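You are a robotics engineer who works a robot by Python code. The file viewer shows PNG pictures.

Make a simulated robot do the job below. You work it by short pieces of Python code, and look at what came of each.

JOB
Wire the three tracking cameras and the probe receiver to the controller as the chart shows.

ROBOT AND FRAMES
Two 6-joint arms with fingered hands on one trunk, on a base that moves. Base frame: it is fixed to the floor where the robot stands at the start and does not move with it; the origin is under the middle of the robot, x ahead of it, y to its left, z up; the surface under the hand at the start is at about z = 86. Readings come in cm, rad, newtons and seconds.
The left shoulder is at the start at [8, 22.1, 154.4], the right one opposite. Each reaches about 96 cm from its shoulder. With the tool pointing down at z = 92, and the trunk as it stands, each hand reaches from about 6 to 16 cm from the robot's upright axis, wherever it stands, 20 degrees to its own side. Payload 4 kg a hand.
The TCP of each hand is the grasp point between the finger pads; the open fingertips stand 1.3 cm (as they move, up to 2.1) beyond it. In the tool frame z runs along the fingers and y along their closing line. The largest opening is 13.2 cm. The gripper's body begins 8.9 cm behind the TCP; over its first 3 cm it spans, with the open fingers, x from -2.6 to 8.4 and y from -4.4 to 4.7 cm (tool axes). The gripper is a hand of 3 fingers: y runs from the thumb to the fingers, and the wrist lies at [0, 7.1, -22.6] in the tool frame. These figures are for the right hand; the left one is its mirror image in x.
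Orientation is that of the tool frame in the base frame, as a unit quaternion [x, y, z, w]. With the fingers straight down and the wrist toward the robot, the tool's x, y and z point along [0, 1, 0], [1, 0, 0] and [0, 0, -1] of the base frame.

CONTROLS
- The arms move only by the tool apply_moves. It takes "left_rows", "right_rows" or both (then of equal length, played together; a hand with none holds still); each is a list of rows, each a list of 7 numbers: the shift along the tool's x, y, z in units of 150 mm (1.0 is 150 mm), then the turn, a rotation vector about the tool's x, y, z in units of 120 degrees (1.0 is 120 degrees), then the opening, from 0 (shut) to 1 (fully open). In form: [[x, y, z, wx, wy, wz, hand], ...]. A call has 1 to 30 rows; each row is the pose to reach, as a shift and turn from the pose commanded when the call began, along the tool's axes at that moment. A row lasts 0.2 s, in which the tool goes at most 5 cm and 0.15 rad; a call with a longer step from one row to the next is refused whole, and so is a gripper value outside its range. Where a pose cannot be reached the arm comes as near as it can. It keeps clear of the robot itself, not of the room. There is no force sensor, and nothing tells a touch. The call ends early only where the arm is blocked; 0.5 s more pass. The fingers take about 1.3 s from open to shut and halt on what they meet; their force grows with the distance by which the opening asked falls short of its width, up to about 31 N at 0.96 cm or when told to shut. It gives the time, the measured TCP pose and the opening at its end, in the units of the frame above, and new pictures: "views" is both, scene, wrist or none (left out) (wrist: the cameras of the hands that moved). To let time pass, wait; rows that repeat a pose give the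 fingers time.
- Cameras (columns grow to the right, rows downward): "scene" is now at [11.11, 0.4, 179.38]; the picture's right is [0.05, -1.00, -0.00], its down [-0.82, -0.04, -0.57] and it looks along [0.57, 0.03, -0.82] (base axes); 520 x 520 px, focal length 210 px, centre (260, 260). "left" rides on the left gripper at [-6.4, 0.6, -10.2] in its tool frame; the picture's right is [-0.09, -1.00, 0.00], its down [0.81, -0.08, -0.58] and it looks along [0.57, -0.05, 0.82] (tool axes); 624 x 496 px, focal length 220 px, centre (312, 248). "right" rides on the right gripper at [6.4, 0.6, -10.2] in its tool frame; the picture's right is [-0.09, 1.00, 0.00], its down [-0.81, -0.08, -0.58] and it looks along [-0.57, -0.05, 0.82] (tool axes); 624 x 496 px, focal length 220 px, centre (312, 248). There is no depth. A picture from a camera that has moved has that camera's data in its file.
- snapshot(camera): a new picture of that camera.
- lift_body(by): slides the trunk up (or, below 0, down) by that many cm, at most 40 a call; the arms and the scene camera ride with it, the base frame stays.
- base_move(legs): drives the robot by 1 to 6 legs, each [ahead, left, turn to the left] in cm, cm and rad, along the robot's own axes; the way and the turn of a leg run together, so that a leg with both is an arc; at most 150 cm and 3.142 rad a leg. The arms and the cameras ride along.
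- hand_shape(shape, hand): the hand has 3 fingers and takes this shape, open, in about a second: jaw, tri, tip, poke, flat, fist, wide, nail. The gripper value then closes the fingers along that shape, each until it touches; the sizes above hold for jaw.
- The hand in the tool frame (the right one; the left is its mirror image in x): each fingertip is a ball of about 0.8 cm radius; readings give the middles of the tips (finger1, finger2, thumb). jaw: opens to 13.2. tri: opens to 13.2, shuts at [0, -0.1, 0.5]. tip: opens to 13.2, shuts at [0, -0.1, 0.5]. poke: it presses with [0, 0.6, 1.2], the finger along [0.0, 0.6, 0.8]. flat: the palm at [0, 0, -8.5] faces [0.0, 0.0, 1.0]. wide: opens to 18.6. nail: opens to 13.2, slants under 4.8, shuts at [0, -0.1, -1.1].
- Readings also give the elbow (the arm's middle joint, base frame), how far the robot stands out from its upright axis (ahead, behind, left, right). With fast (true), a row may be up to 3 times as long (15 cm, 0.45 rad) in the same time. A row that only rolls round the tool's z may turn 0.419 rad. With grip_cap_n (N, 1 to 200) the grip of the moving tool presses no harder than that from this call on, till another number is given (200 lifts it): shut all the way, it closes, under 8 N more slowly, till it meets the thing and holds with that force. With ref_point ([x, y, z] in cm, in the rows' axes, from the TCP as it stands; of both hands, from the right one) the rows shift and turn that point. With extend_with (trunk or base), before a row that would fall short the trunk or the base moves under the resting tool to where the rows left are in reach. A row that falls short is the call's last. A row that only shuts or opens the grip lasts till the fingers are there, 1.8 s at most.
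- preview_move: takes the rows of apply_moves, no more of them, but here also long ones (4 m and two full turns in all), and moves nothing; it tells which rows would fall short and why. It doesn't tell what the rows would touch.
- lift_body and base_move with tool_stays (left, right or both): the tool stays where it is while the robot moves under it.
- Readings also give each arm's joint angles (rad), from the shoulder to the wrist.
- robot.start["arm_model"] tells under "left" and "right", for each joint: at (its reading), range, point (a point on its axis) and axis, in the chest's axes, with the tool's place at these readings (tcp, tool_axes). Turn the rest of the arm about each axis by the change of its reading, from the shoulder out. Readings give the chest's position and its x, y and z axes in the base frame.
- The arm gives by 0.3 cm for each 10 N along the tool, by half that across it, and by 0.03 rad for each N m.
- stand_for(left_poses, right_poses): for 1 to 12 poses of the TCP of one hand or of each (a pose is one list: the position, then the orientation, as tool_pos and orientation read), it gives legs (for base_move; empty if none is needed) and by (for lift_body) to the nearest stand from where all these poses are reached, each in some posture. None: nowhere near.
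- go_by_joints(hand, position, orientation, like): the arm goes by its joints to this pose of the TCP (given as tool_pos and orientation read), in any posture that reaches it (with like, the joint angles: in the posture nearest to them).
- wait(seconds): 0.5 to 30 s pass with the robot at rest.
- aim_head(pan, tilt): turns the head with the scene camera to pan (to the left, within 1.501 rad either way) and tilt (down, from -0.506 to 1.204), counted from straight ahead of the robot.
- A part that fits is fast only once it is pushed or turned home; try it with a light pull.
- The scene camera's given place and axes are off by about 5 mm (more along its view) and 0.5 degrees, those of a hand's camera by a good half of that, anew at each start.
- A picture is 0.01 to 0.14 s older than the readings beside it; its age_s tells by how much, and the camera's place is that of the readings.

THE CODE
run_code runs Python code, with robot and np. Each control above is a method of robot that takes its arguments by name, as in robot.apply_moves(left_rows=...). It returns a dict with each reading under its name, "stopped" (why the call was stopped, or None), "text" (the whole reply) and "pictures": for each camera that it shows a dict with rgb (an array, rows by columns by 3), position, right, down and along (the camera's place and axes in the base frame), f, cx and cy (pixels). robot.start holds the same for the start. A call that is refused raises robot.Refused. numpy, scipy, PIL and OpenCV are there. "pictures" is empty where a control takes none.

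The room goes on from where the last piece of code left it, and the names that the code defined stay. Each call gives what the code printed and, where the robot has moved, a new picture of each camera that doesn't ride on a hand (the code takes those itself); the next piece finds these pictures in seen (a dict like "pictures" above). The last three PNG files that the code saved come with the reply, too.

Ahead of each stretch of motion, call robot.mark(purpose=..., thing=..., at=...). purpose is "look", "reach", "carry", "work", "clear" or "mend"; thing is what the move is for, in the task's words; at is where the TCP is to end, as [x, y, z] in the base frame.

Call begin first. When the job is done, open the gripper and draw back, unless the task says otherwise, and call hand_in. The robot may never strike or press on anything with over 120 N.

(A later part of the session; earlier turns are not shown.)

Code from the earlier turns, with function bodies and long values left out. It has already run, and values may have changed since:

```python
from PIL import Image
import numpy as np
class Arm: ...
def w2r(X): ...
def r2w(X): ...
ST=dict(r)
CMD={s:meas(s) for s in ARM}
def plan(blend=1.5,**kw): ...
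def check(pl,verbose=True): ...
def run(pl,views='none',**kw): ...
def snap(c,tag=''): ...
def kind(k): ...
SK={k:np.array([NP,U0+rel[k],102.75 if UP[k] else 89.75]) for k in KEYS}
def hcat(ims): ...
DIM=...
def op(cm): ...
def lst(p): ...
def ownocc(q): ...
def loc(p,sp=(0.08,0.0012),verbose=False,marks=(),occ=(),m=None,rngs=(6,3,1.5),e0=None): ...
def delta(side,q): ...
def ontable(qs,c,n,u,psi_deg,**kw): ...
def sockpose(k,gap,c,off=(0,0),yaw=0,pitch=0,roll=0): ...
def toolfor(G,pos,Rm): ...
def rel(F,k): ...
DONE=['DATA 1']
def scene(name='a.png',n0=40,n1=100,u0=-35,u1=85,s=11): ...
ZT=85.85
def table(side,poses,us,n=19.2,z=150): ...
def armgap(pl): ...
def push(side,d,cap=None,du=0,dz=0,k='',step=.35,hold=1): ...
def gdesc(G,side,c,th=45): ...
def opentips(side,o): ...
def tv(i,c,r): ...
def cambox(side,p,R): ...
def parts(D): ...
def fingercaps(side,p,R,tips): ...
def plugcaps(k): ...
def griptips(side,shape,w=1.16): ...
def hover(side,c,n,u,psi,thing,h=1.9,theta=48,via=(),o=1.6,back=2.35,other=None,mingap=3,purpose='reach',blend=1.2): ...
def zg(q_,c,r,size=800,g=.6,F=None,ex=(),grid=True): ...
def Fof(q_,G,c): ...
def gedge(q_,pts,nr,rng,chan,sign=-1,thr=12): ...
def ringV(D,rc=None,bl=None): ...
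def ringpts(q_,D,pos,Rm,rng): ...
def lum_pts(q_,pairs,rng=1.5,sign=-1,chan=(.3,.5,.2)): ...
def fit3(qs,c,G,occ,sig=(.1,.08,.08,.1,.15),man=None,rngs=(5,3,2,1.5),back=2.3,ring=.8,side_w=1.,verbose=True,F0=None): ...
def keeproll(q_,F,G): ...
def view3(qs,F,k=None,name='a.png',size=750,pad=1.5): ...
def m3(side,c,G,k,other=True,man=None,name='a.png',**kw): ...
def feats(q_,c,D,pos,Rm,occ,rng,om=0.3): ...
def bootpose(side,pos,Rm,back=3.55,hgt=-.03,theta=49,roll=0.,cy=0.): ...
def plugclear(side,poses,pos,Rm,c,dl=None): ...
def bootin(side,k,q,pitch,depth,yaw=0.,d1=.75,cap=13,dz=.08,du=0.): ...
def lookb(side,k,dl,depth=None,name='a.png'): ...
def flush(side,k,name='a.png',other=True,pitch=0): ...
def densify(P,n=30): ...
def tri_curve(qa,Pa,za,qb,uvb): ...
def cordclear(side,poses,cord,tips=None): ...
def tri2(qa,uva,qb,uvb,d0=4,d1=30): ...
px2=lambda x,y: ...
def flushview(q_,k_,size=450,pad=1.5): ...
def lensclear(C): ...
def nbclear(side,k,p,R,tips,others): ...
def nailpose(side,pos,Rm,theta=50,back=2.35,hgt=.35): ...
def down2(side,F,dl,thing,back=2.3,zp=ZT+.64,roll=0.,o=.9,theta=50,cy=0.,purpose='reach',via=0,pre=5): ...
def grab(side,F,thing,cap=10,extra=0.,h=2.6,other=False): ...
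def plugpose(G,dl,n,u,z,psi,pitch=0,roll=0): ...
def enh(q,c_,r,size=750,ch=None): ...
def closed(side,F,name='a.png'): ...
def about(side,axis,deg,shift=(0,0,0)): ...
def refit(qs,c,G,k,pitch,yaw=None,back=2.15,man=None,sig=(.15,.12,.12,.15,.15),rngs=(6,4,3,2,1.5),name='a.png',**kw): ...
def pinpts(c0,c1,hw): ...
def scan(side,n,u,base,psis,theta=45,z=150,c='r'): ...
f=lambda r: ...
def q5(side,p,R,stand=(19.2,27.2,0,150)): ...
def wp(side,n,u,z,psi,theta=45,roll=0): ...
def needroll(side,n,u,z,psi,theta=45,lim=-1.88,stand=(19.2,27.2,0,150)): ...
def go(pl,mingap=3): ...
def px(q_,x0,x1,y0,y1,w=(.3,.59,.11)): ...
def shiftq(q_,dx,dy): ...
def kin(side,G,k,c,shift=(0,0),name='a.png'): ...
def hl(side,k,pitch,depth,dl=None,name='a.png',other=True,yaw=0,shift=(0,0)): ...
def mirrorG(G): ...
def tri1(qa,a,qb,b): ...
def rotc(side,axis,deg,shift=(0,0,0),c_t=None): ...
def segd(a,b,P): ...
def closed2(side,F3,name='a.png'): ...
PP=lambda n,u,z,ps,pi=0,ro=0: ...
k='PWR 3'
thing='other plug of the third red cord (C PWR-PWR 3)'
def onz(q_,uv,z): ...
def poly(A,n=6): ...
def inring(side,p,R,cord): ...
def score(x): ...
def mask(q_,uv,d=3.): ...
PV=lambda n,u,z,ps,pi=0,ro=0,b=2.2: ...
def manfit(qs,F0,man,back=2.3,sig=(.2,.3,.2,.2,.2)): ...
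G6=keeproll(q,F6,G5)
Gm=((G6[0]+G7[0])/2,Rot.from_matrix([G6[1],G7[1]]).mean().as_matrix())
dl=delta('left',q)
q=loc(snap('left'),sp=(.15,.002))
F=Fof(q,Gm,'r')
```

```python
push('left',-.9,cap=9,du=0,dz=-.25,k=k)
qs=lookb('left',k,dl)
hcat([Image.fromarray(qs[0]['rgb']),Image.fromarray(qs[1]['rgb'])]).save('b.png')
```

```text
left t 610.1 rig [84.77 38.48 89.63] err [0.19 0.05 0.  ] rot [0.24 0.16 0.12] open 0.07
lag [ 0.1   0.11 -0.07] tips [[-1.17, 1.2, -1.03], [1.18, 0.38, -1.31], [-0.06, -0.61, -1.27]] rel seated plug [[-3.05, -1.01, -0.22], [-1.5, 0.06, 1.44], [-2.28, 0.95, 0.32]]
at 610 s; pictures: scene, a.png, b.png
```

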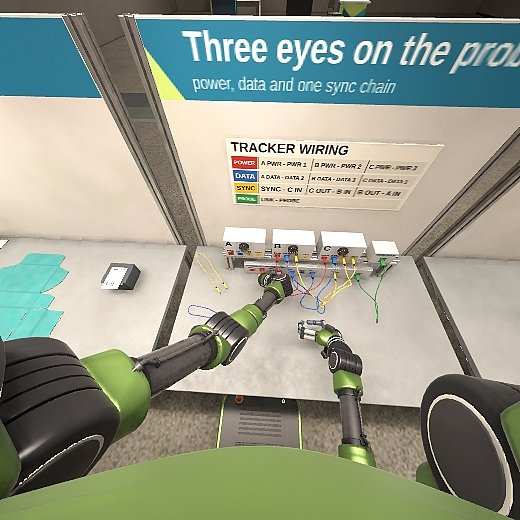

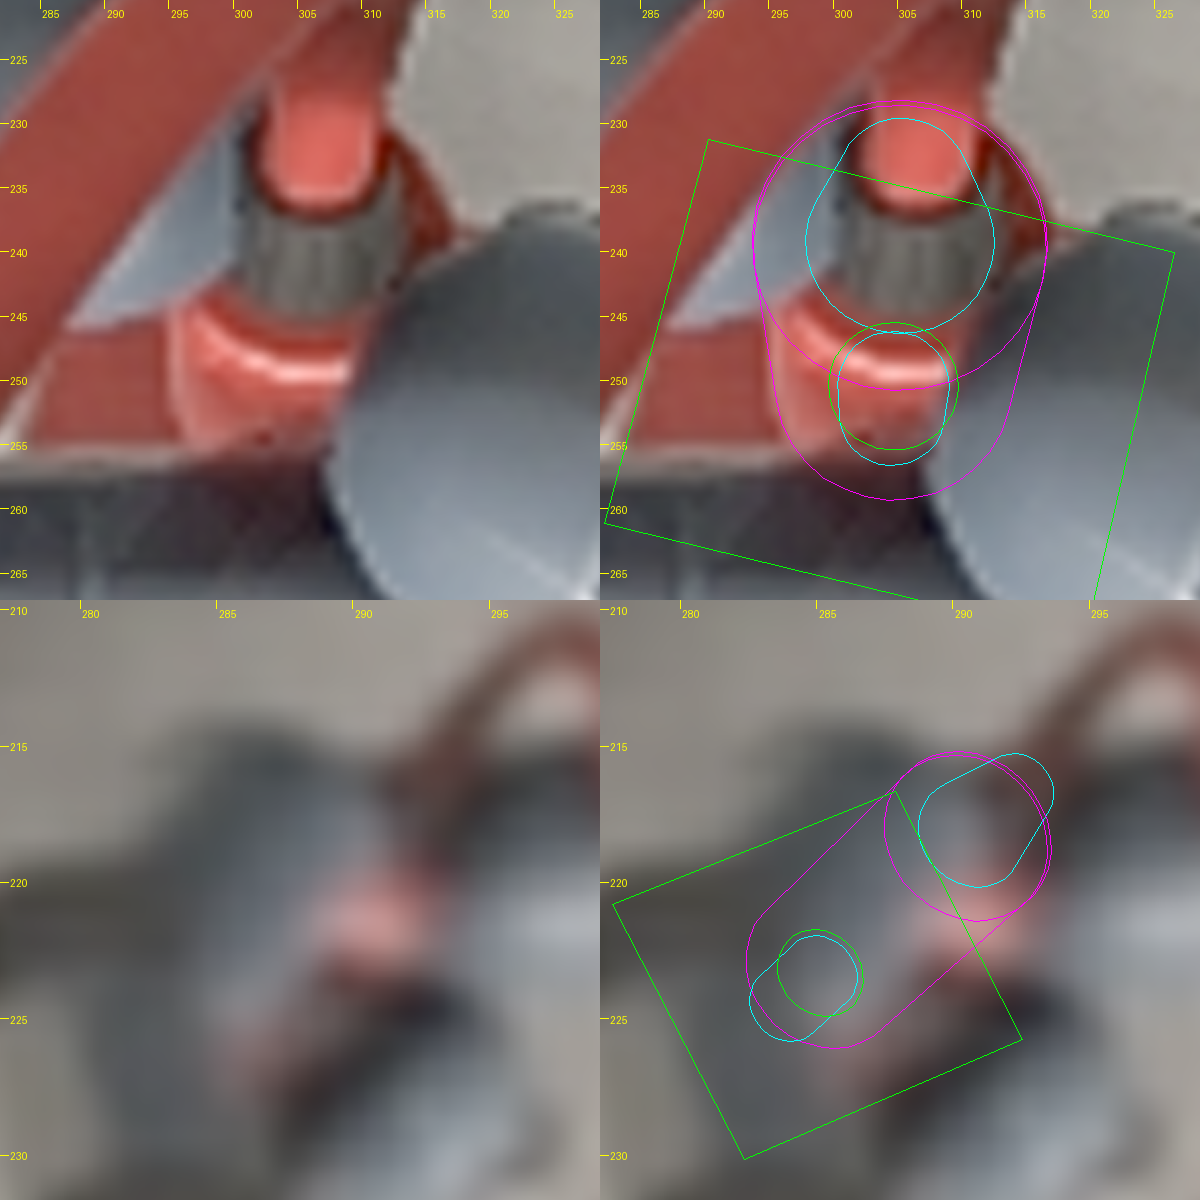

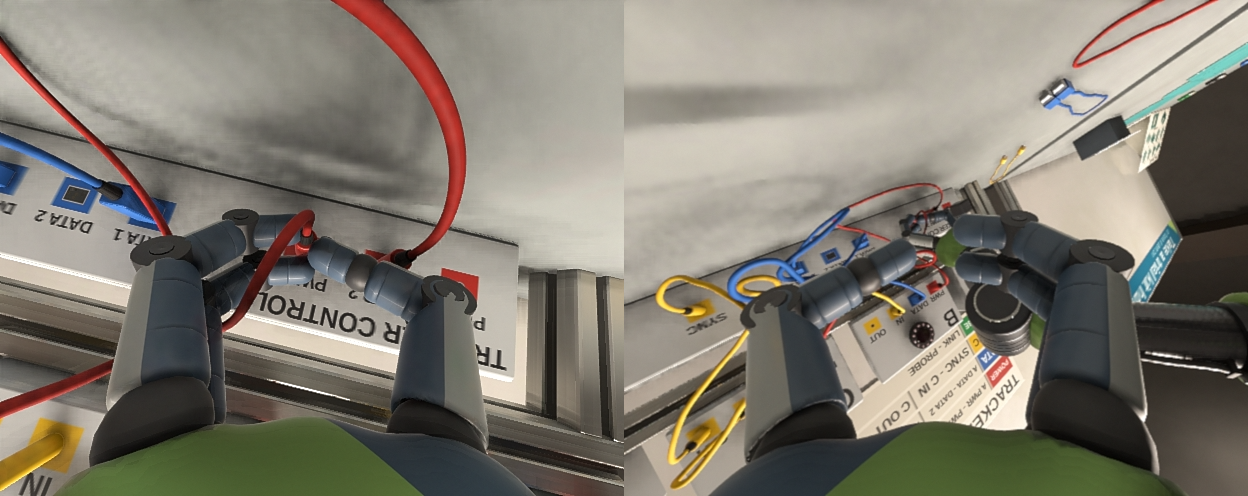

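```python
p0,R0=CMD['left']; print('tool z',w2r(R0[:,2]).round(2),'y',w2r(R0[:,1]).round(2))
dl1=delta('left',qs[0])
W=[(p0,R0,op(.8),.3),(p0+r2w([-1.0,-.25,1.3]),R0,op(1.1),.25),(p0+r2w([-2.6,-.7,3.2]),R0,op(3.0),.3),(p0+r2w([-5.0,-1.0,5.5]),R0,op(6.5),.35),(p0+r2w([-9.5,-.3,9.5]),R0,op(7),.5)]
pl=plan(blend=.6,left=W); print(check(pl),armgap(pl))
for p,R,o in pl['left']:
    print(w2r(p-p0).round(1),round(o*13.2,1),f(nbclear('left',k,p+dl1[0],R,opentips('left',o*13.2),['PWR 2','DATA 1'])), min(f(nbclear('left','B PWR',p+dl1[0],R,opentips('left',o*13.2),['B DATA'])))  , min(f(nbclear('left','B DATA',p+dl1[0],R,opentips('left',o*13.2),['B PWR','B IN']))))
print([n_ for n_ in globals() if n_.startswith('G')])
```

```text
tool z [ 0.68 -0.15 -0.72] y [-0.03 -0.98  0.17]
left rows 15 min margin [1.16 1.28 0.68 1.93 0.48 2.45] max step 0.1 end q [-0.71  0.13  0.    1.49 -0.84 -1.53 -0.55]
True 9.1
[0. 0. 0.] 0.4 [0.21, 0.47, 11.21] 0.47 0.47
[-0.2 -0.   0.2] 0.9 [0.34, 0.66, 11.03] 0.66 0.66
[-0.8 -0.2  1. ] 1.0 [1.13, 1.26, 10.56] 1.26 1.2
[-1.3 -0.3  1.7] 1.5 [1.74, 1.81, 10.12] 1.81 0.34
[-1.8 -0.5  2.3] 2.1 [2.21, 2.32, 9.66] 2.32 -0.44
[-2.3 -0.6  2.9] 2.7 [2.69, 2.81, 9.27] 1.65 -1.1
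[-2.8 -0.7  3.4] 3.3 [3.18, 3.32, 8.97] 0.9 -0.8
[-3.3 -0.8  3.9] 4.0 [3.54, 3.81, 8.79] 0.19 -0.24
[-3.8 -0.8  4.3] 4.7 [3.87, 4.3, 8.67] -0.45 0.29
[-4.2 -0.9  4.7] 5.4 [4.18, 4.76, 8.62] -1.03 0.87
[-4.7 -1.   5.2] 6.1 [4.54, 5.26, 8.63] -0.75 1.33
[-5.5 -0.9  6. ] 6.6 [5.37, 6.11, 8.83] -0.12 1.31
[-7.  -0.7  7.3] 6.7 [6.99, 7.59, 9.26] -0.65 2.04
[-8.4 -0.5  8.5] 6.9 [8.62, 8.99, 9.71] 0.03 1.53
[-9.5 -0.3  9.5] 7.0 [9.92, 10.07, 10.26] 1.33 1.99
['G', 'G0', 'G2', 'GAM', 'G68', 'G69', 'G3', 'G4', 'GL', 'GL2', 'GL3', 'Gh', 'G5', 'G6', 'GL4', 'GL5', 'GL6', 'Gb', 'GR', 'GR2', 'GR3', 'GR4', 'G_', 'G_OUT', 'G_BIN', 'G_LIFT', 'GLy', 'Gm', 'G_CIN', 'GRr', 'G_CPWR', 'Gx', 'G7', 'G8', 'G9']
at 610 s; pictures: none, as the robot has not moved
```

```python
W=[(p0,R0,op(.8),.3),(p0+r2w([-1.1,-.25,.8]),R0,op(1.1),.25),(p0+r2w([-3.6,-.7,1.7]),R0,op(2.6),.3),(p0+r2w([-7.0,-.7,3.2]),R0,op(5.5),.4),(p0+r2w([-13,1.5,7]),R0,op(5.5),.6)]
pl=plan(blend=.6,left=W); print(check(pl),armgap(pl))
for p,R,o in pl['left']:
    print(w2r(p-p0).round(1),round(o*13.2,1),f(nbclear('left',k,p+dl1[0],R,opentips('left',o*13.2),['PWR 2','DATA 1'])), min(f(nbclear('left','B PWR',p+dl1[0],R,opentips('left',o*13.2),['B DATA'])))  , min(f(nbclear('left','B DATA',p+dl1[0],R,opentips('left',o*13.2),['B PWR','B IN']))))
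for nm in ['GL','GL2','GL3','GL4','GL5','GL6','GR','GR2','GR3','GR4','Gb']:
    try: print(nm,gdesc(globals()[nm],'left' if nm[1]=='L' else 'right','b'))
    except Exception as e: print(nm,e)
```

```text
left rows 12 min margin [1.13 1.18 0.68 1.93 0.5  2.5 ] max step 0.13 end q [-0.74  0.03  0.    1.53 -0.85 -1.51 -0.5 ]
True 6.8
[0. 0. 0.] 0.5 [0.21, 0.47, 11.21] 0.47 0.47
[-0.4 -0.1  0.3] 0.9 [0.41, 0.84, 11.06] 0.84 0.84
[-1.2 -0.3  0.8] 1.2 [1.04, 1.69, 10.85] 1.69 1.01
[-2.2 -0.5  1.2] 1.8 [1.41, 2.74, 10.83] 2.74 0.07
[-3.3 -0.6  1.6] 2.4 [1.83, 3.79, 10.86] 1.94 -0.39
[-4.3 -0.7  2. ] 3.2 [2.3, 4.8, 10.96] 1.2 0.06
[-5.3 -0.7  2.4] 4.0 [2.81, 5.8, 11.15] 0.66 0.75
[-6.3 -0.7  2.9] 4.9 [3.25, 6.8, 11.45] 0.48 1.61
[-7.5 -0.5  3.5] 5.5 [4.06, 8.05, 11.95] 0.88 2.64
[-9.5  0.2  4.8] 5.5 [5.98, 10.05, 12.95] 1.74 2.67
[-11.5   0.9   6. ] 5.5 [8.11, 12.05, 13.98] 3.05 2.72
[-13.    1.5   7. ] 5.5 [9.77, 13.55, 14.9] 4.47 3.68
GL ('front face from pinch', array([ 2.78,  0.63, -0.1 ]), 'yaw,pitch,roll', array([18.1, -2.7,  3.8]))
GL2 ('front face from pinch', array([2.19, 0.36, 0.48]), 'yaw,pitch,roll', array([10.7, 28.3,  6.6]))
GL3 ('front face from pinch', array([2.18, 0.41, 0.43]), 'yaw,pitch,roll', array([12.6, 27.9,  5.7]))
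GL4 ('front face from pinch', array([ 2.17,  0.1 , -0.3 ]), 'yaw,pitch,roll', array([ 5.3, -1.1,  5.2]))
GL5 ('front face from pinch', array([ 2.19,  0.04, -0.4 ]), 'yaw,pitch,roll', array([ 4.3, -4.3,  4.5]))
GL6 ('front face from pinch', array([2.44, 0.54, 0.26]), 'yaw,pitch,roll', array([19.9, 13.6,  2.6]))
GR ('front face from pinch', array([ 2.32, -0.39, -0.16]), 'yaw,pitch,roll', array([-14.1,  -5.3,  -5.5]))
GR2 ('front face from pinch', array([ 2.76, -0.6 , -0.13]), 'yaw,pitch,roll', array([-15.6,  -2.9,  -5.5]))
GR3 ('front face from pinch', array([ 2.33, -0.4 , -0.13]), 'yaw,pitch,roll', array([-11.4,   8.4,  -7.2]))
GR4 ('front face from pinch', array([ 2.54, -0.24, -0.21]), 'yaw,pitch,roll', array([-7.2,  6. , -3.9]))
Gb ('front face from pinch', array([ 3.66,  0.43, -0.12]), 'yaw,pitch,roll', array([ 6.4, -2.4, -6.5]))
at 610 s; pictures: none, as the robot has not moved
```

```python
W=[(p0,R0,op(.8),.3),(p0+r2w([-1.2,-.25,.6]),R0,op(1.1),.25),(p0+r2w([-3.8,-.7,1.0]),R0,op(2.4),.3),(p0+r2w([-7.2,-.7,2.3]),R0,op(5.5),.4),(p0+r2w([-13,1.5,6.5]),R0,op(5.5),.6)]
pl=plan(blend=.6,left=W); print(check(pl),armgap(pl))
for p,R,o in pl['left']:
    print(w2r(p-p0).round(1),round(o*13.2,1),nbclear('left',k,p+dl1[0],R,opentips('left',o*13.2),['PWR 2'])[0], nbclear('left','B IN',p+dl1[0],R,opentips('left',o*13.2),['B DATA','B PWR'])[0])
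```

```text
left rows 12 min margin [1.13 1.18 0.68 1.93 0.51 2.51] max step 0.13 end q [-0.74  0.03  0.    1.52 -0.85 -1.5  -0.49]
True 6.1
[0. 0. 0.] 0.5 {'PWR 2': [0.21, 0.33]} {'B DATA': [6.17, 4.66], 'B PWR': [4.93, 2.48]}
[-0.4 -0.1  0.2] 0.9 {'PWR 2': [0.36, 0.41]} {'B DATA': [6.06, 4.32], 'B PWR': [4.96, 2.03]}
[-1.4 -0.3  0.6] 1.2 {'PWR 2': [0.99, 0.85]} {'B DATA': [6.02, 3.58], 'B PWR': [5.23, 1.05]}
[-2.6 -0.5  0.8] 1.8 {'PWR 2': [1.67, 1.13]} {'B DATA': [6.31, 2.84], 'B PWR': [5.93, 0.34]}
[-3.8 -0.7  1. ] 2.4 {'PWR 2': [2.57, 1.49]} {'B DATA': [6.66, 2.21], 'B PWR': [6.7, 0.34]}
[-4.7 -0.7  1.4] 3.2 {'PWR 2': [3.26, 1.87]} {'B DATA': [6.85, 1.71], 'B PWR': [7.24, 0.74]}
[-5.6 -0.7  1.7] 4.0 {'PWR 2': [3.84, 2.31]} {'B DATA': [7.14, 1.4], 'B PWR': [7.77, 1.28]}
[-6.5 -0.7  2. ] 4.9 {'PWR 2': [4.51, 2.7]} {'B DATA': [7.56, 1.31], 'B PWR': [8.39, 1.99]}
[-7.7 -0.5  2.6] 5.5 {'PWR 2': [5.59, 3.46]} {'B DATA': [8.09, 1.56], 'B PWR': [9.05, 2.84]}
[-9.6  0.2  4.1] 5.5 {'PWR 2': [7.77, 5.44]} {'B DATA': [8.81, 2.23], 'B PWR': [9.12, 3.33]}
[-11.6   0.9   5.5] 5.5 {'PWR 2': [10.08, 7.65]} {'B DATA': [9.8, 3.3], 'B PWR': [9.75, 3.12]}
[-13.    1.5   6.5] 5.5 {'PWR 2': [11.86, 9.38]} {'B DATA': [10.83, 4.52], 'B PWR': [10.55, 3.83]}
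at 610 s; pictures: none, as the robot has not moved
```

```python
robot.mark(purpose='clear',thing=thing,at=lst(W[-1][0]))
run(pl,grip_cap_n=9)
q=loc(snap('left'),sp=(.15,.002)); qr=loc(snap('right'),sp=(.15,.002),occ=ownocc(q))
hcat([Image.fromarray(q['rgb']),Image.fromarray(qr['rgb'])]).save('b.png')
hcat([flushview(q,'PWR 3'),flushview(qr,'PWR 3'),flushview(q,'PWR 2'),flushview(qr,'PWR 2')]).save('a.png')
qs_=scene('c.png',33,102,20,90,14)
```

```text
left t 613.5 rig [71.57 39.76 96.08] err [-0.01 -0.17 -0.05] rot [0.3  0.18 0.26] open 5.5
at 614 s; pictures: scene, b.png, a.png, c.png
```

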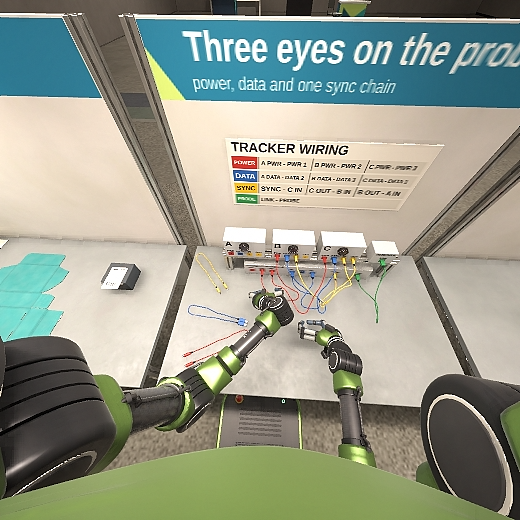

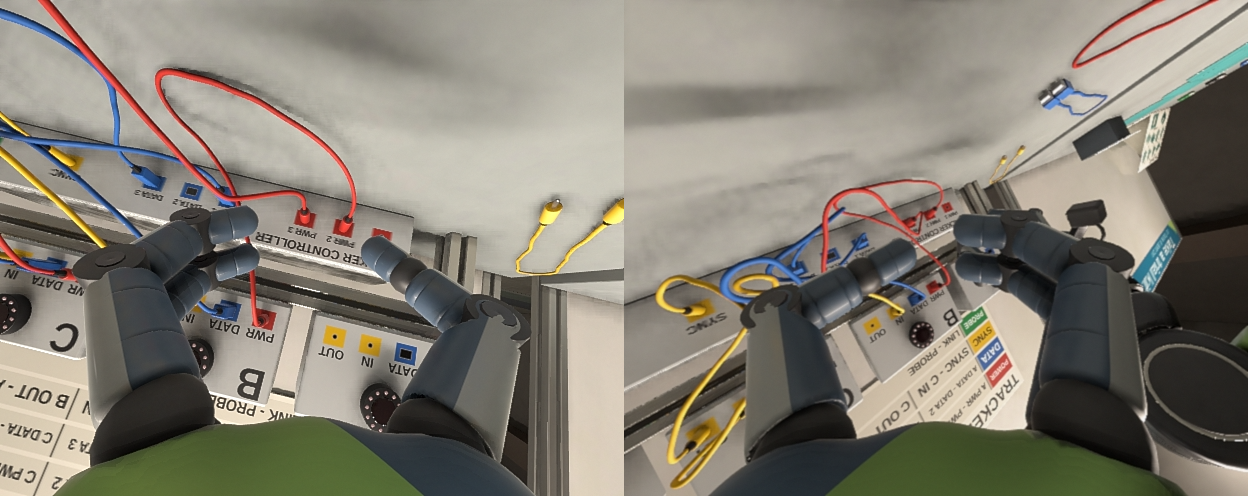

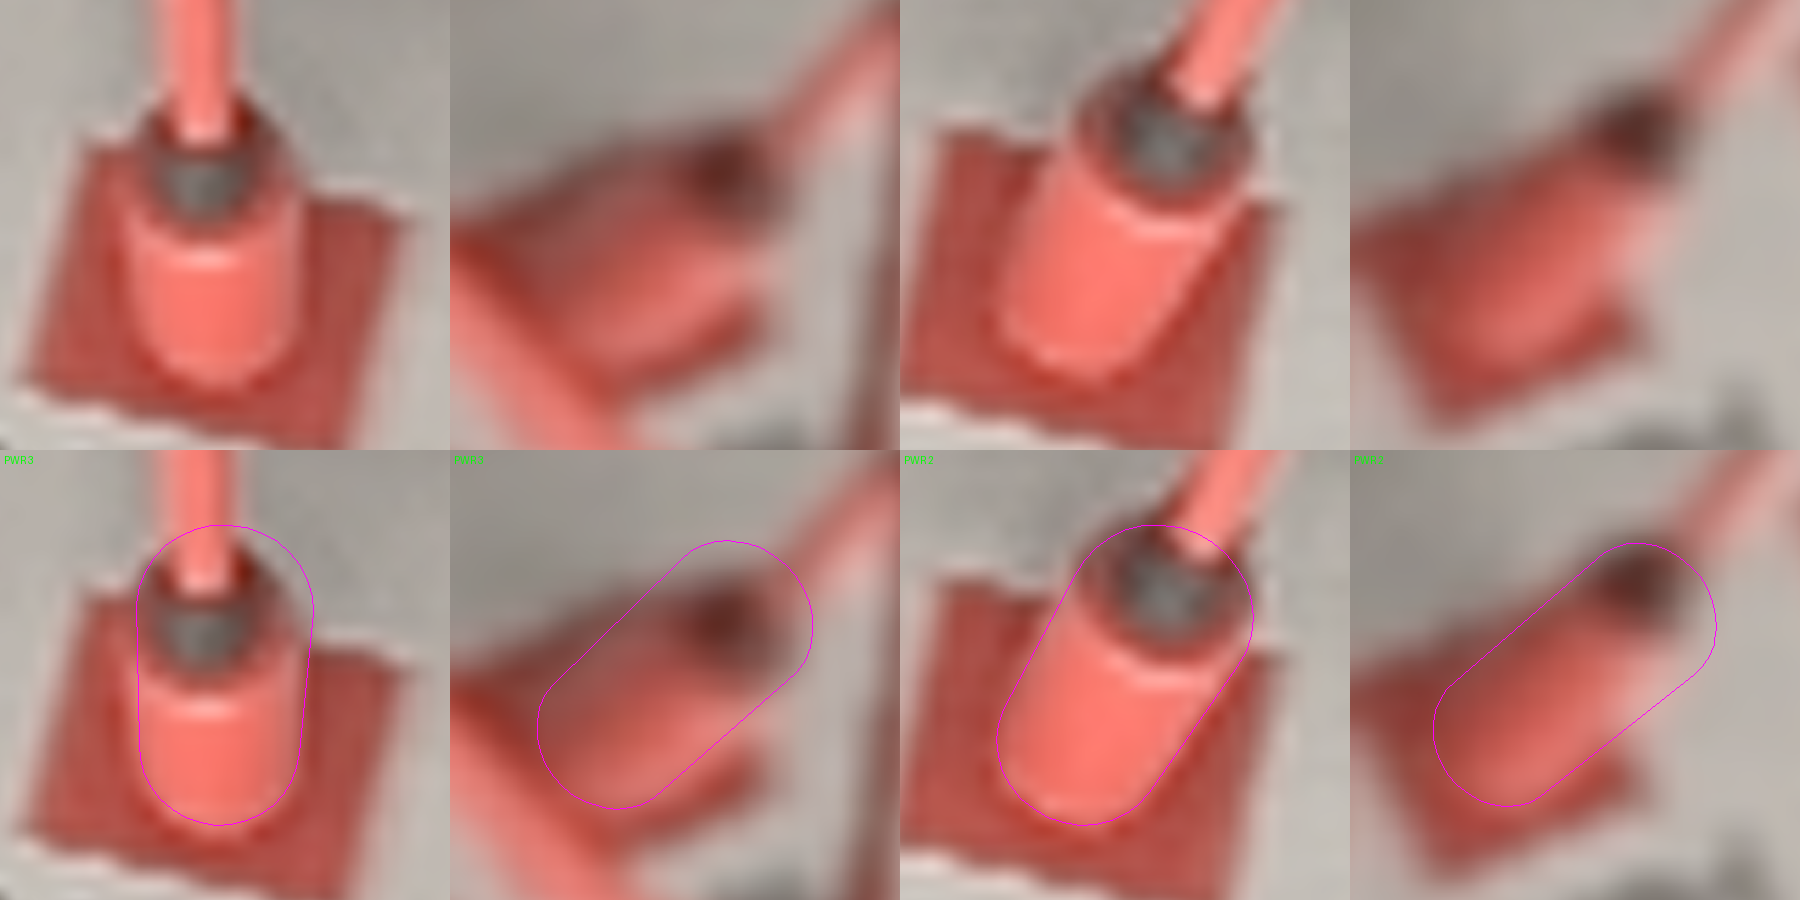

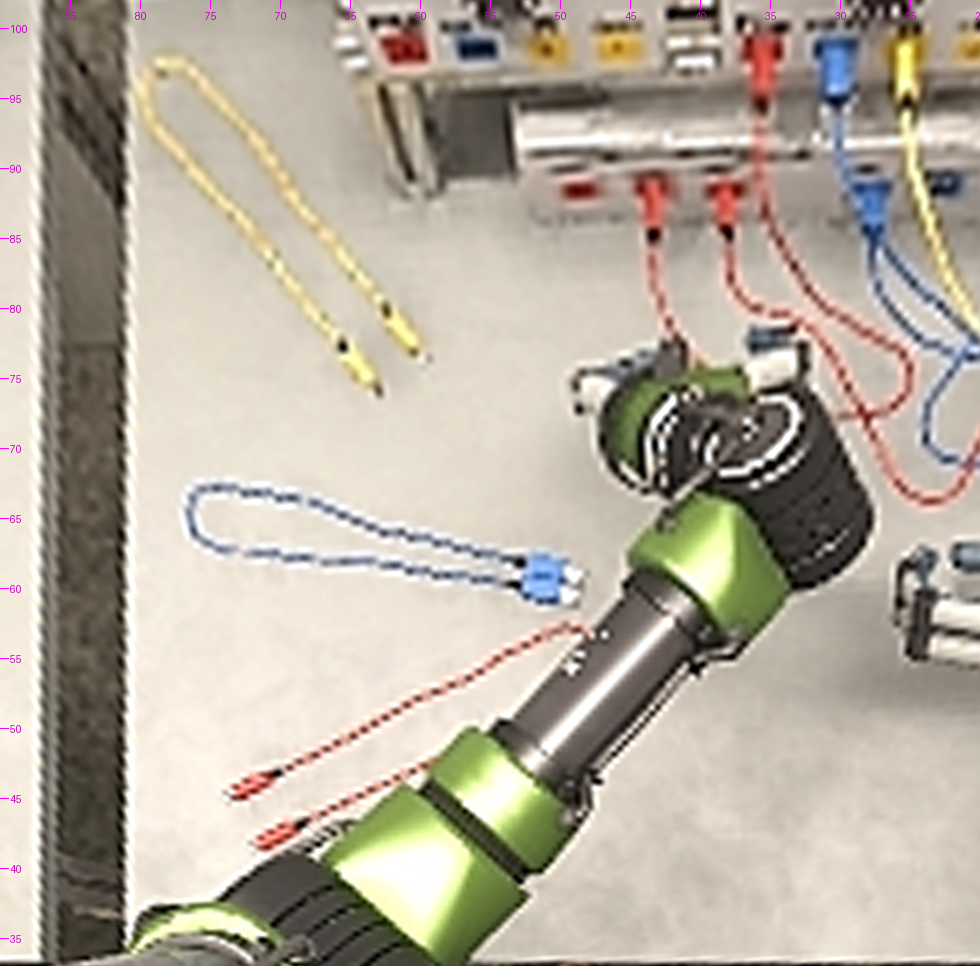

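```python
DONE.append('PWR 3')
Z=ZT+.7
us=[40,50,60,70,80]
print('Y1 left'); table('left',[wp('left',77.5,65.5,Z,-149,th,ro) for th,ro in ((45,0),(45,10),(45,-10),(55,0),(65,0))],us,z=155)
print('Y1 right'); table('right',[wp('right',77.5,65.5,Z,-137,th,ro) for th,ro in ((45,0),(45,10),(45,-10),(55,0),(65,0))],us,z=155)
print('R1 right'); table('right',[wp('right',46,71,Z,120,45),wp('right',42.5,69.5,Z,120,45)],us,z=155)
print('R1 left'); table('left',[wp('left',46,71,Z,108,45,ro) for ro in (0,-10,-20)],us,z=155)
print('B1 left'); table('left',[wp('left',61.7,52,Z,-98,45),wp('left',60,52,Z,-98,45)],us,z=155)
print('B1 right'); table('right',[wp('right',61.7,52,Z,-98,45,ro) for ro in (0,10,20)],us,z=155)
ks=['PWR 1','A PWR','A DATA','A IN','B OUT','DATA 2']; print(ks)
for s in ('left','right'):
    table(s,[wp(s,83.8,SK[k_][1],SK[k_][2],20 if s=='right' else -20,45) for k_ in ks],[30]+us,z=155)
```

```text
Y1 left
left 19.2 40 155 ['far', 'far', 'far', 'far', 'far']
left 19.2 50 155 ['far', 'far', 'far', 'far', 'far']
left 19.2 60 155 ['far', 'far', 'far', 'far', 'far']
left 19.2 70 155 ['far', 'far', 'far', 'far', 'far']
left 19.2 80 155 ['far', 'far', 'far', 'far', 'far']
Y1 right
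right 19.2 40 155 ['far', 'far', 'far', 'far', 'far']
right 19.2 50 155 ['far', 'far', 'far', 'far', 'far']
right 19.2 60 155 ['far', 'far', 'far', 'far', 'far']
right 19.2 70 155 ['far', 'far', 'far', 'far', 'far']
right 19.2 80 155 ['far', 'far', 'far', 'far', 'far']
R1 right
right 19.2 40 155 ['0.69[-0.1 -0.5 -1.7|1.0]', '0.69[-0.2 -0.6 -1.6|1.1]']
right 19.2 50 155 ['0.88[0.0 -0.6 -1.9|1.3]', '0.81[-0.1 -0.6 -1.8|1.4]']
right 19.2 60 155 ['0.70[0.3 -0.6 -2.3|1.5]', '0.80[0.2 -0.6 -2.2|1.6]']
right 19.2 70 155 ['0.18[0.6 -0.7 -2.8|1.6]', '0.15[0.6 -0.7 -2.9|1.7]']
right 19.2 80 155 ['0.05[0.8 -1.0 3.0|1.7]', '0.16[0.8 -1.0 2.8|1.7]']
R1 left
left 19.2 40 155 ['-0.03[-0.1 -2.0 1.1|1.5]', '0.11[-0.1 -1.9 1.2|1.6]', '0.27[-0.2 -1.7 1.3|1.7]']
left 19.2 50 155 ['-0.03[0.1 -2.0 1.4|1.4]', '0.09[0.1 -1.9 1.5|1.5]', '0.22[0.0 -1.8 1.6|1.6]']
left 19.2 60 155 ['0.04[0.3 -2.0 1.7|1.3]', '0.13[0.2 -1.9 1.8|1.4]', '0.23[0.1 -1.8 1.9|1.5]']
left 19.2 70 155 ['0.15[0.4 -1.9 1.9|1.1]', '0.22[0.3 -1.8 2.0|1.2]', '0.28[0.2 -1.7 2.1|1.2]']
left 19.2 80 155 ['0.24[0.5 -1.6 1.9|0.6]', '0.39[0.4 -1.6 2.0|0.7]', '0.43[0.3 -1.6 2.2|0.8]']
B1 left
left 19.2 40 155 ['0.03[0.7 -0.8 -3.0|1.5]', '0.02[0.7 -0.8 -3.0|1.5]']
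left 19.2 50 155 ['0.44[0.4 -0.7 -2.6|1.5]', '0.46[0.4 -0.6 -2.5|1.5]']
left 19.2 60 155 ['0.92[0.1 -0.6 -2.1|1.4]', '0.96[0.1 -0.6 -2.0|1.4]']
left 19.2 70 155 ['0.84[-0.1 -0.5 -1.7|1.2]', '0.88[-0.2 -0.6 -1.6|1.2]']
left 19.2 80 155 ['0.49[-0.4 -0.5 -1.3|0.8]', '0.55[-0.4 -0.5 -1.3|0.9]']
B1 right
right 19.2 40 155 ['far', 'far', 'far']
right 19.2 50 155 ['far', 'far', '0.23[0.1 -1.6 1.7|0.6]']
right 19.2 60 155 ['0.19[0.1 -1.8 1.4|0.6]', '0.21[0.1 -1.8 1.5|0.9]', '0.28[-0.0 -1.7 1.6|1.0]']
right 19.2 70 155 ['0.06[0.0 -2.0 1.2|0.9]', '0.13[-0.0 -1.9 1.3|1.1]', '0.24[-0.1 -1.8 1.4|1.2]']
right 19.2 80 155 ['0.04[-0.2 -2.0 1.0|1.0]', '0.13[-0.2 -1.9 1.1|1.2]', '0.26[-0.2 -1.7 1.1|1.3]']
['PWR 1', 'A PWR', 'A DATA', 'A IN', 'B OUT', 'DATA 2']
left 19.2 30 155 ['0.87[-0.7 -1.0 -0.7|1.2]', '0.83[-0.5 -1.2 -1.2|1.6]', '0.78[-0.5 -1.2 -1.1|1.6]', '0.73[-0.6 -1.3 -1.0|1.6]', '0.51[-0.7 -1.5 -0.5|1.3]', '0.31[-0.8 -1.1 -0.2|0.6]']
left 19.2 40 155 ['0.76[-0.7 -1.1 -0.5|1.1]', '0.72[-0.6 -1.3 -1.0|1.6]', '0.67[-0.6 -1.3 -0.9|1.6]', '0.62[-0.6 -1.4 -0.8|1.6]', '0.52[-0.7 -1.5 -0.4|0.9]', 'far']
left 19.2 50 155 ['0.53[-0.8 -1.2 -0.3|0.9]', '0.61[-0.7 -1.4 -0.8|1.5]', '0.57[-0.7 -1.4 -0.7|1.5]', '0.54[-0.7 -1.5 -0.6|1.4]', 'far', 'far']
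left 19.2 60 155 ['far', '0.53[-0.7 -1.5 -0.6|1.4]', '0.51[-0.7 -1.5 -0.5|1.3]', '0.50[-0.7 -1.5 -0.5|1.1]', 'far', 'far']
left 19.2 70 155 ['far', '0.50[-0.7 -1.5 -0.4|1.1]', '0.52[-0.7 -1.5 -0.3|0.9]', '0.29[-0.7 -1.4 -0.2|0.6]', 'far', 'far']
left 19.2 80 155 ['far', '0.12[-0.8 -1.4 -0.1|0.4]', 'far', 'far', 'far', 'far']
right 19.2 30 155 ['far', 'far', 'far', '0.42[-0.7 -1.5 -0.3|0.8]', '0.59[-0.7 -1.4 -0.8|1.5]', '0.74[-0.8 -1.1 -0.5|1.1]']
right 19.2 40 155 ['0.21[-0.8 -1.1 -0.1|0.5]', '0.52[-0.7 -1.5 -0.3|0.8]', '0.51[-0.7 -1.5 -0.4|1.0]', '0.50[-0.7 -1.5 -0.5|1.2]', '0.70[-0.6 -1.3 -0.9|1.6]', '0.86[-0.7 -1.0 -0.7|1.2]']
right 19.2 50 155 ['0.63[-0.8 -1.1 -0.4|1.0]', '0.51[-0.7 -1.5 -0.5|1.2]', '0.52[-0.7 -1.5 -0.6|1.3]', '0.55[-0.7 -1.5 -0.7|1.4]', '0.81[-0.5 -1.2 -1.2|1.6]', '0.88[-0.6 -0.8 -0.9|1.2]']
right 19.2 60 155 ['0.81[-0.7 -1.0 -0.6|1.1]', '0.56[-0.7 -1.4 -0.7|1.5]', '0.60[-0.7 -1.4 -0.8|1.5]', '0.64[-0.6 -1.4 -0.8|1.6]', '0.91[-0.3 -1.1 -1.4|1.6]', '0.81[-0.5 -0.7 -1.2|1.1]']
right 19.2 70 155 ['0.88[-0.7 -0.9 -0.8|1.2]', '0.66[-0.6 -1.3 -0.9|1.6]', '0.71[-0.6 -1.3 -1.0|1.6]', '0.75[-0.5 -1.3 -1.0|1.6]', '1.00[-0.2 -1.0 -1.6|1.5]', '0.63[-0.3 -0.6 -1.5|1.0]']
right 19.2 80 155 ['0.86[-0.5 -0.8 -1.1|1.2]', '0.77[-0.5 -1.2 -1.1|1.6]', '0.82[-0.5 -1.2 -1.2|1.6]', '0.86[-0.4 -1.1 -1.3|1.6]', '0.90[-0.1 -0.9 -1.8|1.2]', '0.20[-0.2 -0.4 -1.7|0.5]']
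at 614 s; pictures: none, as the robot has not moved
```

```python
for z in (145,138,130):
    print('left'); table('left',[wp('left',77.5,65.5,Z,-149,th,ro) for th,ro in ((45,0),(55,0),(65,0))],[40,50,60,70,80,90],z=z)
    print('right'); table('right',[wp('right',77.5,65.5,Z,-137,th,ro) for th,ro in ((45,0),(55,0),(65,0))],[60,70,80,90],z=z)
print({k_:v for k_,v in ST.items() if 'stand' in k_ or 'chest' in k_ or 'trunk' in k_ or 'lift' in k_})
```

```text
left
left 19.2 40 145 ['0.07[0.7 -1.4 2.4|0.4]', 'far', 'far']
left 19.2 50 145 ['0.33[0.8 -1.4 2.6|0.7]', 'far', 'far']
left 19.2 60 145 ['0.27[0.8 -1.3 2.7|0.7]', 'far', 'far']
left 19.2 70 145 ['0.15[0.8 -1.1 2.8|0.5]', 'far', 'far']
left 19.2 80 145 ['far', 'far', 'far']
left 19.2 90 145 ['far', 'far', 'far']
right
right 19.2 60 145 ['far', 'far', 'far']
right 19.2 70 145 ['far', 'far', 'far']
right 19.2 80 145 ['far', 'far', 'far']
right 19.2 90 145 ['far', 'far', 'far']
left
left 19.2 40 138 ['0.33[0.7 -1.7 2.6|0.9]', '0.08[0.8 -1.6 2.5|0.4]', 'far']
left 19.2 50 138 ['0.22[0.7 -1.6 2.8|1.0]', '0.25[0.8 -1.6 2.8|0.7]', 'far']
left 19.2 60 138 ['0.09[0.7 -1.5 2.9|1.0]', '0.13[0.8 -1.5 2.9|0.7]', 'far']
left 19.2 70 138 ['-0.01[0.7 -1.3 3.0|0.9]', '0.07[0.9 -1.3 2.9|0.6]', 'far']
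left 19.2 80 138 ['-0.05[0.7 -1.1 3.0|0.6]', 'far', 'far']
left 19.2 90 138 ['far', 'far', 'far']
right
right 19.2 60 138 ['far', 'far', 'far']
right 19.2 70 138 ['far', 'far', 'far']
right 19.2 80 138 ['far', 'far', 'far']
right 19.2 90 138 ['-0.03[0.3 -1.9 1.6|0.3]', 'far', 'far']
left
left 19.2 40 130 ['0.15[0.8 -1.9 2.8|1.1]', '0.14[0.8 -1.9 2.8|0.9]', '0.14[0.8 -1.8 2.7|0.5]']
left 19.2 50 130 ['0.06[0.8 -1.8 2.9|1.2]', '0.05[0.8 -1.8 3.0|1.0]', '0.06[0.9 -1.8 2.9|0.7]']
left 19.2 60 130 ['-0.07[0.7 -1.7 3.1|1.2]', '-0.07[0.8 -1.7 3.1|1.0]', '-0.05[0.9 -1.7 3.1|0.8]']
left 19.2 70 130 ['-0.11[0.7 -1.5 -3.1|1.2]', '-0.12[0.8 -1.5 -3.1|1.0]', '-0.11[0.9 -1.5 3.1|0.7]']
left 19.2 80 130 ['-0.05[0.7 -1.4 -3.0|1.0]', '-0.10[0.8 -1.3 -3.1|0.7]', 'far']
left 19.2 90 130 ['-0.08[0.7 -1.1 -3.1|0.5]', 'far', 'far']
right
right 19.2 60 130 ['far', 'far', 'far']
right 19.2 70 130 ['0.02[0.5 -2.0 2.0|0.4]', 'far', 'far']
right 19.2 80 130 ['-0.21[0.4 -2.2 1.9|0.7]', 'far', 'far']
right 19.2 90 130 ['-0.30[0.3 -2.3 1.7|0.8]', '-0.20[0.2 -2.2 1.7|0.4]', 'far']
{'trunk travel left (down, up)': [-80.8, 3.2], 'stands out': [54.4, 29.0, 32.1, 30.2], 'chest position': [28.42, 34.47, 155.53], 'chest axes': [[0.9705, -0.241, -0.0007], [0.241, 0.9705, 0.0004], [0.0006, -0.0006, 1.0]]}
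at 614 s; pictures: none, as the robot has not moved
```

```python
def tipsfor(side,c):
    T=np.array([[-1.17,1.24,-.98],[1.16,.75,-1.2],[.07,-.85,-1.21]]) if c!='b' else np.array([[-1.2,1.33,-1.05],[1.2,.85,-1.2],[0,-1.2,-1.25]])
    return T*([1,1,1] if side=='left' else [-1,1,1])
def clr(side,G,k_,others,roll=0,pitch=0):
    c=kind(k_); p,R=toolfor(G,*sockpose(k_,-DIM[c]['nl'],c,roll=np.radians(roll),pitch=np.radians(pitch))); r=nbclear(side,k_,p,R,tipsfor(side,c),others); return r[0],r[2],r[4]
for nm,side in (('GL','left'),('GL4','left'),('GL6','left'),('GR','right'),('GR3','right'),('GR4','right')):
    G_=globals()[nm]; print(nm,clr(side,G_,'A DATA',['A PWR','A IN']),clr(side,G_,'DATA 2',['DATA 1','DATA 3']))
print()
for side,G_ in (('left',G6),('right',mirrorG(G6))):
    sx=1 if side=='left' else -1
    for ro in (-20,-10,0,10,20):
        print(side,ro,'APWR',clr(side,G_,'A PWR',['A DATA'],ro),'AIN',clr(side,G_,'A IN',['A DATA'],ro),'BOUT',clr(side,G_,'B OUT',['B IN','C PWR'],ro),'PWR1',clr(side,G_,'PWR 1',['PWR 2'],ro))
```

```text
GL ({'A PWR': [-0.76, -0.66], 'A IN': [0.44, 0.54]}, 0.8, 0.3) ({'DATA 1': [-0.39, -0.51], 'DATA 3': [0.78, 1.17]}, 0.8, 11.6)
GL4 ({'A PWR': [-0.29, -0.35], 'A IN': [0.32, 1.37]}, -0.06, -0.89) ({'DATA 1': [0.17, -0.07], 'DATA 3': [0.59, 1.78]}, -0.06, 11.11)
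GL6 ({'A PWR': [-0.46, 0.29], 'A IN': [0.66, 1.16]}, 0.06, -0.67) ({'DATA 1': [-0.32, 0.35], 'DATA 3': [0.95, 1.68]}, 0.06, 9.49)
GR ({'A PWR': [0.16, 0.73], 'A IN': [-0.91, -0.87]}, 0.36, 1.6) ({'DATA 1': [0.5, 1.28], 'DATA 3': [-0.55, -0.68]}, 0.36, 11.01)
GR3 ({'A PWR': [0.69, 1.49], 'A IN': [-0.23, -0.06]}, -0.12, 1.12) ({'DATA 1': [0.93, 1.91], 'DATA 3': [-0.0, 0.12]}, -0.12, 9.5)
GR4 ({'A PWR': [0.44, 1.27], 'A IN': [0.09, 0.12]}, 0.03, 1.39) ({'DATA 1': [0.67, 1.69], 'DATA 3': [0.48, 0.46]}, 0.03, 9.42)

left -20 APWR ({'A DATA': [1.18, 1.75]}, 0.63, 3.03) AIN ({'A DATA': [-0.71, -0.53]}, 0.63, 0.74) BOUT ({'B IN': [-0.65, -0.53], 'C PWR': [5.02, 5.34]}, 0.63, 3.96) PWR1 ({'PWR 2': [2.07, 2.35]}, 0.63, 9.94)
left -10 APWR ({'A DATA': [0.76, 1.23]}, 0.63, 2.49) AIN ({'A DATA': [-1.23, -0.9]}, 0.63, 1.21) BOUT ({'B IN': [-1.23, -0.9], 'C PWR': [4.56, 4.87]}, 0.63, 3.53) PWR1 ({'PWR 2': [1.58, 1.82]}, 0.63, 9.76)
left 0 APWR ({'A DATA': [0.29, 0.71]}, 0.63, 2.01) AIN ({'A DATA': [-0.75, -0.4]}, 0.63, 1.66) BOUT ({'B IN': [-0.61, -0.4], 'C PWR': [4.17, 4.47]}, 0.63, 2.91) PWR1 ({'PWR 2': [1.11, 1.32]}, 0.63, 9.83)
left 10 APWR ({'A DATA': [-0.12, 0.24]}, 0.63, 1.68) AIN ({'A DATA': [-0.27, 0.25]}, 0.63, 1.95) BOUT ({'B IN': [-0.02, 0.25], 'C PWR': [3.88, 4.01]}, 0.63, 2.45) PWR1 ({'PWR 2': [0.73, 0.91]}, 0.63, 10.22)
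left 20 APWR ({'A DATA': [-0.37, -0.17]}, 0.63, 1.56) AIN ({'A DATA': [0.28, 0.93]}, 0.63, 1.89) BOUT ({'B IN': [0.53, 0.93], 'C PWR': [3.49, 3.35]}, 0.63, 2.17) PWR1 ({'PWR 2': [0.48, 0.5]}, 0.63, 10.89)
right -20 APWR ({'A DATA': [0.28, 0.93]}, 0.63, 2.18) AIN ({'A DATA': [-0.37, -0.17]}, 0.63, 0.78) BOUT ({'B IN': [-0.23, -0.17], 'C PWR': [3.17, 3.17]}, 0.63, 1.53) PWR1 ({'PWR 2': [1.03, 1.25]}, 0.63, 9.89)
right -10 APWR ({'A DATA': [-0.27, 0.25]}, 0.63, 2.46) AIN ({'A DATA': [-0.12, 0.24]}, 0.63, 0.43) BOUT ({'B IN': [0.09, 0.24], 'C PWR': [2.23, 2.21]}, 0.63, 1.65) PWR1 ({'PWR 2': [0.39, 0.46]}, 0.63, 9.74)
right 0 APWR ({'A DATA': [-0.75, -0.4]}, 0.63, 2.92) AIN ({'A DATA': [0.29, 0.71]}, 0.63, 0.17) BOUT ({'B IN': [0.54, 0.71], 'C PWR': [1.46, 1.4]}, 0.63, 1.98) PWR1 ({'PWR 2': [-0.39, -0.38]}, 0.63, 9.9)
right 10 APWR ({'A DATA': [-1.23, -0.9]}, 0.63, 3.53) AIN ({'A DATA': [0.76, 1.23]}, 0.63, 0.07) BOUT ({'B IN': [1.01, 1.23], 'C PWR': [1.08, 0.96]}, 0.63, 2.45) PWR1 ({'PWR 2': [-0.99, -1.25]}, 0.63, 10.08)
right 20 APWR ({'A DATA': [-0.71, -0.53]}, 0.63, 4.0) AIN ({'A DATA': [1.18, 1.75]}, 0.63, 0.1) BOUT ({'B IN': [1.43, 1.75], 'C PWR': [1.24, 0.89]}, 0.63, 2.99) PWR1 ({'PWR 2': [-0.57, -0.63]}, 0.63, 10.13)
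at 614 s; pictures: none, as the robot has not moved
```

```python
Ya=ontable([q],'y',78.5,61.5,-143,rngs=(14,8,5,3,2,1.5)); Yb=ontable([q],'y',75.8,64.5,-143,rngs=(14,8,5,3,2,1.5))
Fs=[ontable([qs_],'y',78.5,61.5,-143,rngs=(3,2,1.5)),ontable([qs_],'y',75.8,64.5,-143,rngs=(3,2,1.5))]
hcat([zg(q,(550,212),25,600,F=Ya),zg(q,(605,212),25,600,F=Yb)]).save('a.png')
for z in (147,143,140):
    print('--',z)
    table('left',[wp('left',76.5,65.2,Z,-149),wp('left',66,68,Z,-146),wp('left',64,60,102,110,45,-25),wp('left',64,60,102,60,45,-15),wp('left',83.8,49.1,102.75,-20),wp('left',83.8,23.9,102.75,-20,45,15),wp('left',61.7,52,Z,-98),wp('left',83.8,23.2,89.75,-6)],[40,45,50],z=z)
    table('right',[wp('right',42.5,69.5,Z,120),wp('right',83.8,57.5,102.75,20),wp('right',83.8,48.2,89.75,20,45,-12),wp('right',83.8,53.3,102.75,8,50),wp('right',83.8,23.9,102.75,20),wp('right',83.8,23.2,89.75,8,50)],[40,45,50],z=z)
```

```text
y mid [78.24 61.03 86.37] ypr [-140.8    0.1    0. ] sd [0.03 0.03 0.01] [0.3 0.3 0.1] n [62] rms 0.16 bias [0.05 0.  ] bw 0.74
y mid [75.7  64.12 86.37] ypr [-140.7   -0.     0. ] sd [0.06 0.05 0.01] [0.5 0.3 0.1] n [38] rms 0.11 bias [-0.17  0.  ] bw 0.74
y mid [78.47 61.54 86.37] ypr [-142.7    0.    -0. ] sd [0.84 0.7  0.01] [16.   0.3  0.1] n [1] rms 0.0 bias [-0.1  0. ] bw 0.74
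y mid [75.8  64.5  86.38] ypr [-143.    0.    0.] sd [1.   1.   0.02] [17.2  0.3  0.1] n [0] rms 0 bias [-0.1  0. ] bw 0.74
-- 147
left 19.2 40 147 ['-0.05[0.7 -1.4 2.3|0.3]', '0.34[0.7 -1.7 2.5|1.1]', '-0.38[-0.1 -2.4 1.4|1.9]', '-0.34[-0.5 -2.3 0.4|2.1]', '0.44[-0.6 -1.6 -0.9|1.7]', '0.32[-1.0 -1.7 -0.5|1.0]', '0.20[0.6 -1.0 -2.8|1.8]', 'far']
left 19.2 45 147 ['0.21[0.7 -1.4 2.5|0.5]', '0.39[0.7 -1.6 2.6|1.2]', '-0.37[-0.1 -2.4 1.6|1.8]', '-0.39[-0.5 -2.4 0.5|2.0]', '0.40[-0.7 -1.6 -0.9|1.7]', '0.35[-1.0 -1.7 -0.3|0.7]', '0.38[0.5 -0.9 -2.6|1.8]', 'far']
left 19.2 50 147 ['0.29[0.8 -1.4 2.6|0.6]', '0.30[0.7 -1.6 2.7|1.3]', '-0.35[-0.0 -2.4 1.7|1.7]', '-0.41[-0.4 -2.4 0.7|1.9]', '0.37[-0.7 -1.6 -0.8|1.6]', 'far', '0.57[0.3 -0.9 -2.4|1.7]', 'far']
right 19.2 40 147 ['0.69[-0.2 -0.8 -1.7|1.5]', '0.35[-0.7 -1.7 -0.5|1.1]', '0.55[-0.9 -1.4 -0.3|0.9]', '0.26[-0.8 -1.7 -0.3|1.2]', '0.51[-0.6 -1.5 -1.1|1.8]', '0.75[-0.7 -1.3 -0.6|1.5]']
right 19.2 45 147 ['0.74[-0.1 -0.8 -1.7|1.6]', '0.33[-0.7 -1.7 -0.6|1.3]', '0.59[-0.9 -1.4 -0.4|1.1]', '0.26[-0.8 -1.7 -0.4|1.3]', '0.56[-0.5 -1.4 -1.2|1.8]', '0.82[-0.7 -1.2 -0.7|1.5]']
right 19.2 50 147 ['0.81[-0.0 -0.8 -1.8|1.7]', '0.34[-0.7 -1.7 -0.7|1.4]', '0.63[-0.9 -1.4 -0.5|1.2]', '0.28[-0.8 -1.7 -0.5|1.5]', '0.61[-0.5 -1.4 -1.3|1.8]', '0.89[-0.6 -1.1 -0.8|1.5]']
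-- 143
left 19.2 40 143 ['0.39[0.7 -1.6 2.5|0.7]', '0.24[0.7 -1.8 2.6|1.3]', '-0.49[-0.2 -2.5 1.4|1.9]', '-0.44[-0.6 -2.4 0.3|2.1]', '0.35[-0.6 -1.7 -1.0|1.8]', '0.25[-1.0 -1.8 -0.6|1.1]', '0.27[0.5 -1.1 -2.7|1.9]', '0.20[-0.7 -1.5 -0.0|0.5]']
left 19.2 45 143 ['0.39[0.7 -1.5 2.6|0.8]', '0.29[0.7 -1.7 2.7|1.4]', '-0.48[-0.1 -2.5 1.6|1.9]', '-0.49[-0.5 -2.5 0.4|2.1]', '0.32[-0.7 -1.7 -0.9|1.8]', '0.27[-1.0 -1.7 -0.5|0.8]', '0.44[0.4 -1.0 -2.6|1.9]', 'far']
left 19.2 50 143 ['0.31[0.7 -1.5 2.7|0.9]', '0.22[0.7 -1.7 2.8|1.4]', '-0.46[-0.0 -2.5 1.7|1.8]', '-0.52[-0.5 -2.5 0.6|2.0]', '0.29[-0.7 -1.7 -0.8|1.7]', 'far', '0.62[0.3 -1.0 -2.4|1.9]', 'far']
right 19.2 40 143 ['0.69[-0.1 -0.9 -1.7|1.6]', '0.27[-0.7 -1.7 -0.6|1.2]', '0.49[-0.9 -1.5 -0.4|1.1]', '0.19[-0.8 -1.8 -0.4|1.3]', '0.42[-0.6 -1.6 -1.1|1.9]', '0.66[-0.7 -1.3 -0.6|1.6]']
right 19.2 45 143 ['0.74[-0.1 -0.9 -1.8|1.7]', '0.26[-0.7 -1.8 -0.7|1.4]', '0.51[-0.9 -1.5 -0.5|1.2]', '0.19[-0.8 -1.8 -0.5|1.4]', '0.46[-0.5 -1.5 -1.2|1.9]', '0.73[-0.7 -1.3 -0.7|1.6]']
right 19.2 50 143 ['0.72[-0.0 -0.9 -1.8|1.8]', '0.26[-0.7 -1.7 -0.7|1.5]', '0.55[-0.9 -1.5 -0.6|1.3]', '0.21[-0.8 -1.8 -0.6|1.6]', '0.51[-0.4 -1.5 -1.3|1.9]', '0.80[-0.6 -1.2 -0.8|1.6]']
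-- 140
left 19.2 40 140 ['0.36[0.7 -1.6 2.6|0.9]', '0.18[0.7 -1.8 2.7|1.4]', '-0.57[-0.2 -2.6 1.4|2.0]', '-0.52[-0.7 -2.5 0.2|2.2]', '0.29[-0.6 -1.7 -1.1|1.9]', '0.21[-1.0 -1.8 -0.7|1.2]', '0.31[0.5 -1.2 -2.7|2.0]', '0.37[-0.7 -1.6 -0.1|0.7]']
left 19.2 45 140 ['0.32[0.7 -1.6 2.7|1.0]', '0.23[0.7 -1.8 2.8|1.4]', '-0.57[-0.1 -2.6 1.6|1.9]', '-0.57[-0.6 -2.6 0.3|2.1]', '0.25[-0.7 -1.8 -1.0|1.8]', '0.23[-1.0 -1.8 -0.5|0.9]', '0.48[0.4 -1.1 -2.5|2.0]', 'far']
left 19.2 50 140 ['0.24[0.7 -1.6 2.8|1.0]', '0.16[0.7 -1.7 2.8|1.5]', '-0.54[-0.0 -2.5 1.7|1.8]', '-0.60[-0.5 -2.6 0.5|2.0]', '0.23[-0.7 -1.8 -0.9|1.7]', '0.17[-1.0 -1.7 -0.3|0.5]', '0.61[0.3 -1.1 -2.4|2.0]', 'far']
right 19.2 40 140 ['0.69[-0.1 -1.0 -1.7|1.7]', '0.21[-0.8 -1.8 -0.6|1.3]', '0.43[-0.9 -1.6 -0.5|1.2]', '0.14[-0.8 -1.9 -0.4|1.3]', '0.35[-0.6 -1.7 -1.2|1.9]', '0.60[-0.7 -1.4 -0.7|1.7]']
right 19.2 45 140 ['0.74[-0.1 -1.0 -1.8|1.8]', '0.20[-0.8 -1.8 -0.7|1.4]', '0.46[-0.9 -1.5 -0.6|1.3]', '0.14[-0.8 -1.9 -0.5|1.5]', '0.39[-0.5 -1.6 -1.3|2.0]', '0.66[-0.7 -1.3 -0.8|1.7]']
right 19.2 50 140 ['0.64[-0.0 -1.0 -1.8|1.9]', '0.21[-0.7 -1.8 -0.8|1.6]', '0.50[-0.9 -1.5 -0.7|1.4]', '0.15[-0.8 -1.9 -0.6|1.6]', '0.43[-0.4 -1.6 -1.4|2.0]', '0.73[-0.6 -1.3 -0.9|1.7]']
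at 614 s; pictures: a.png
```

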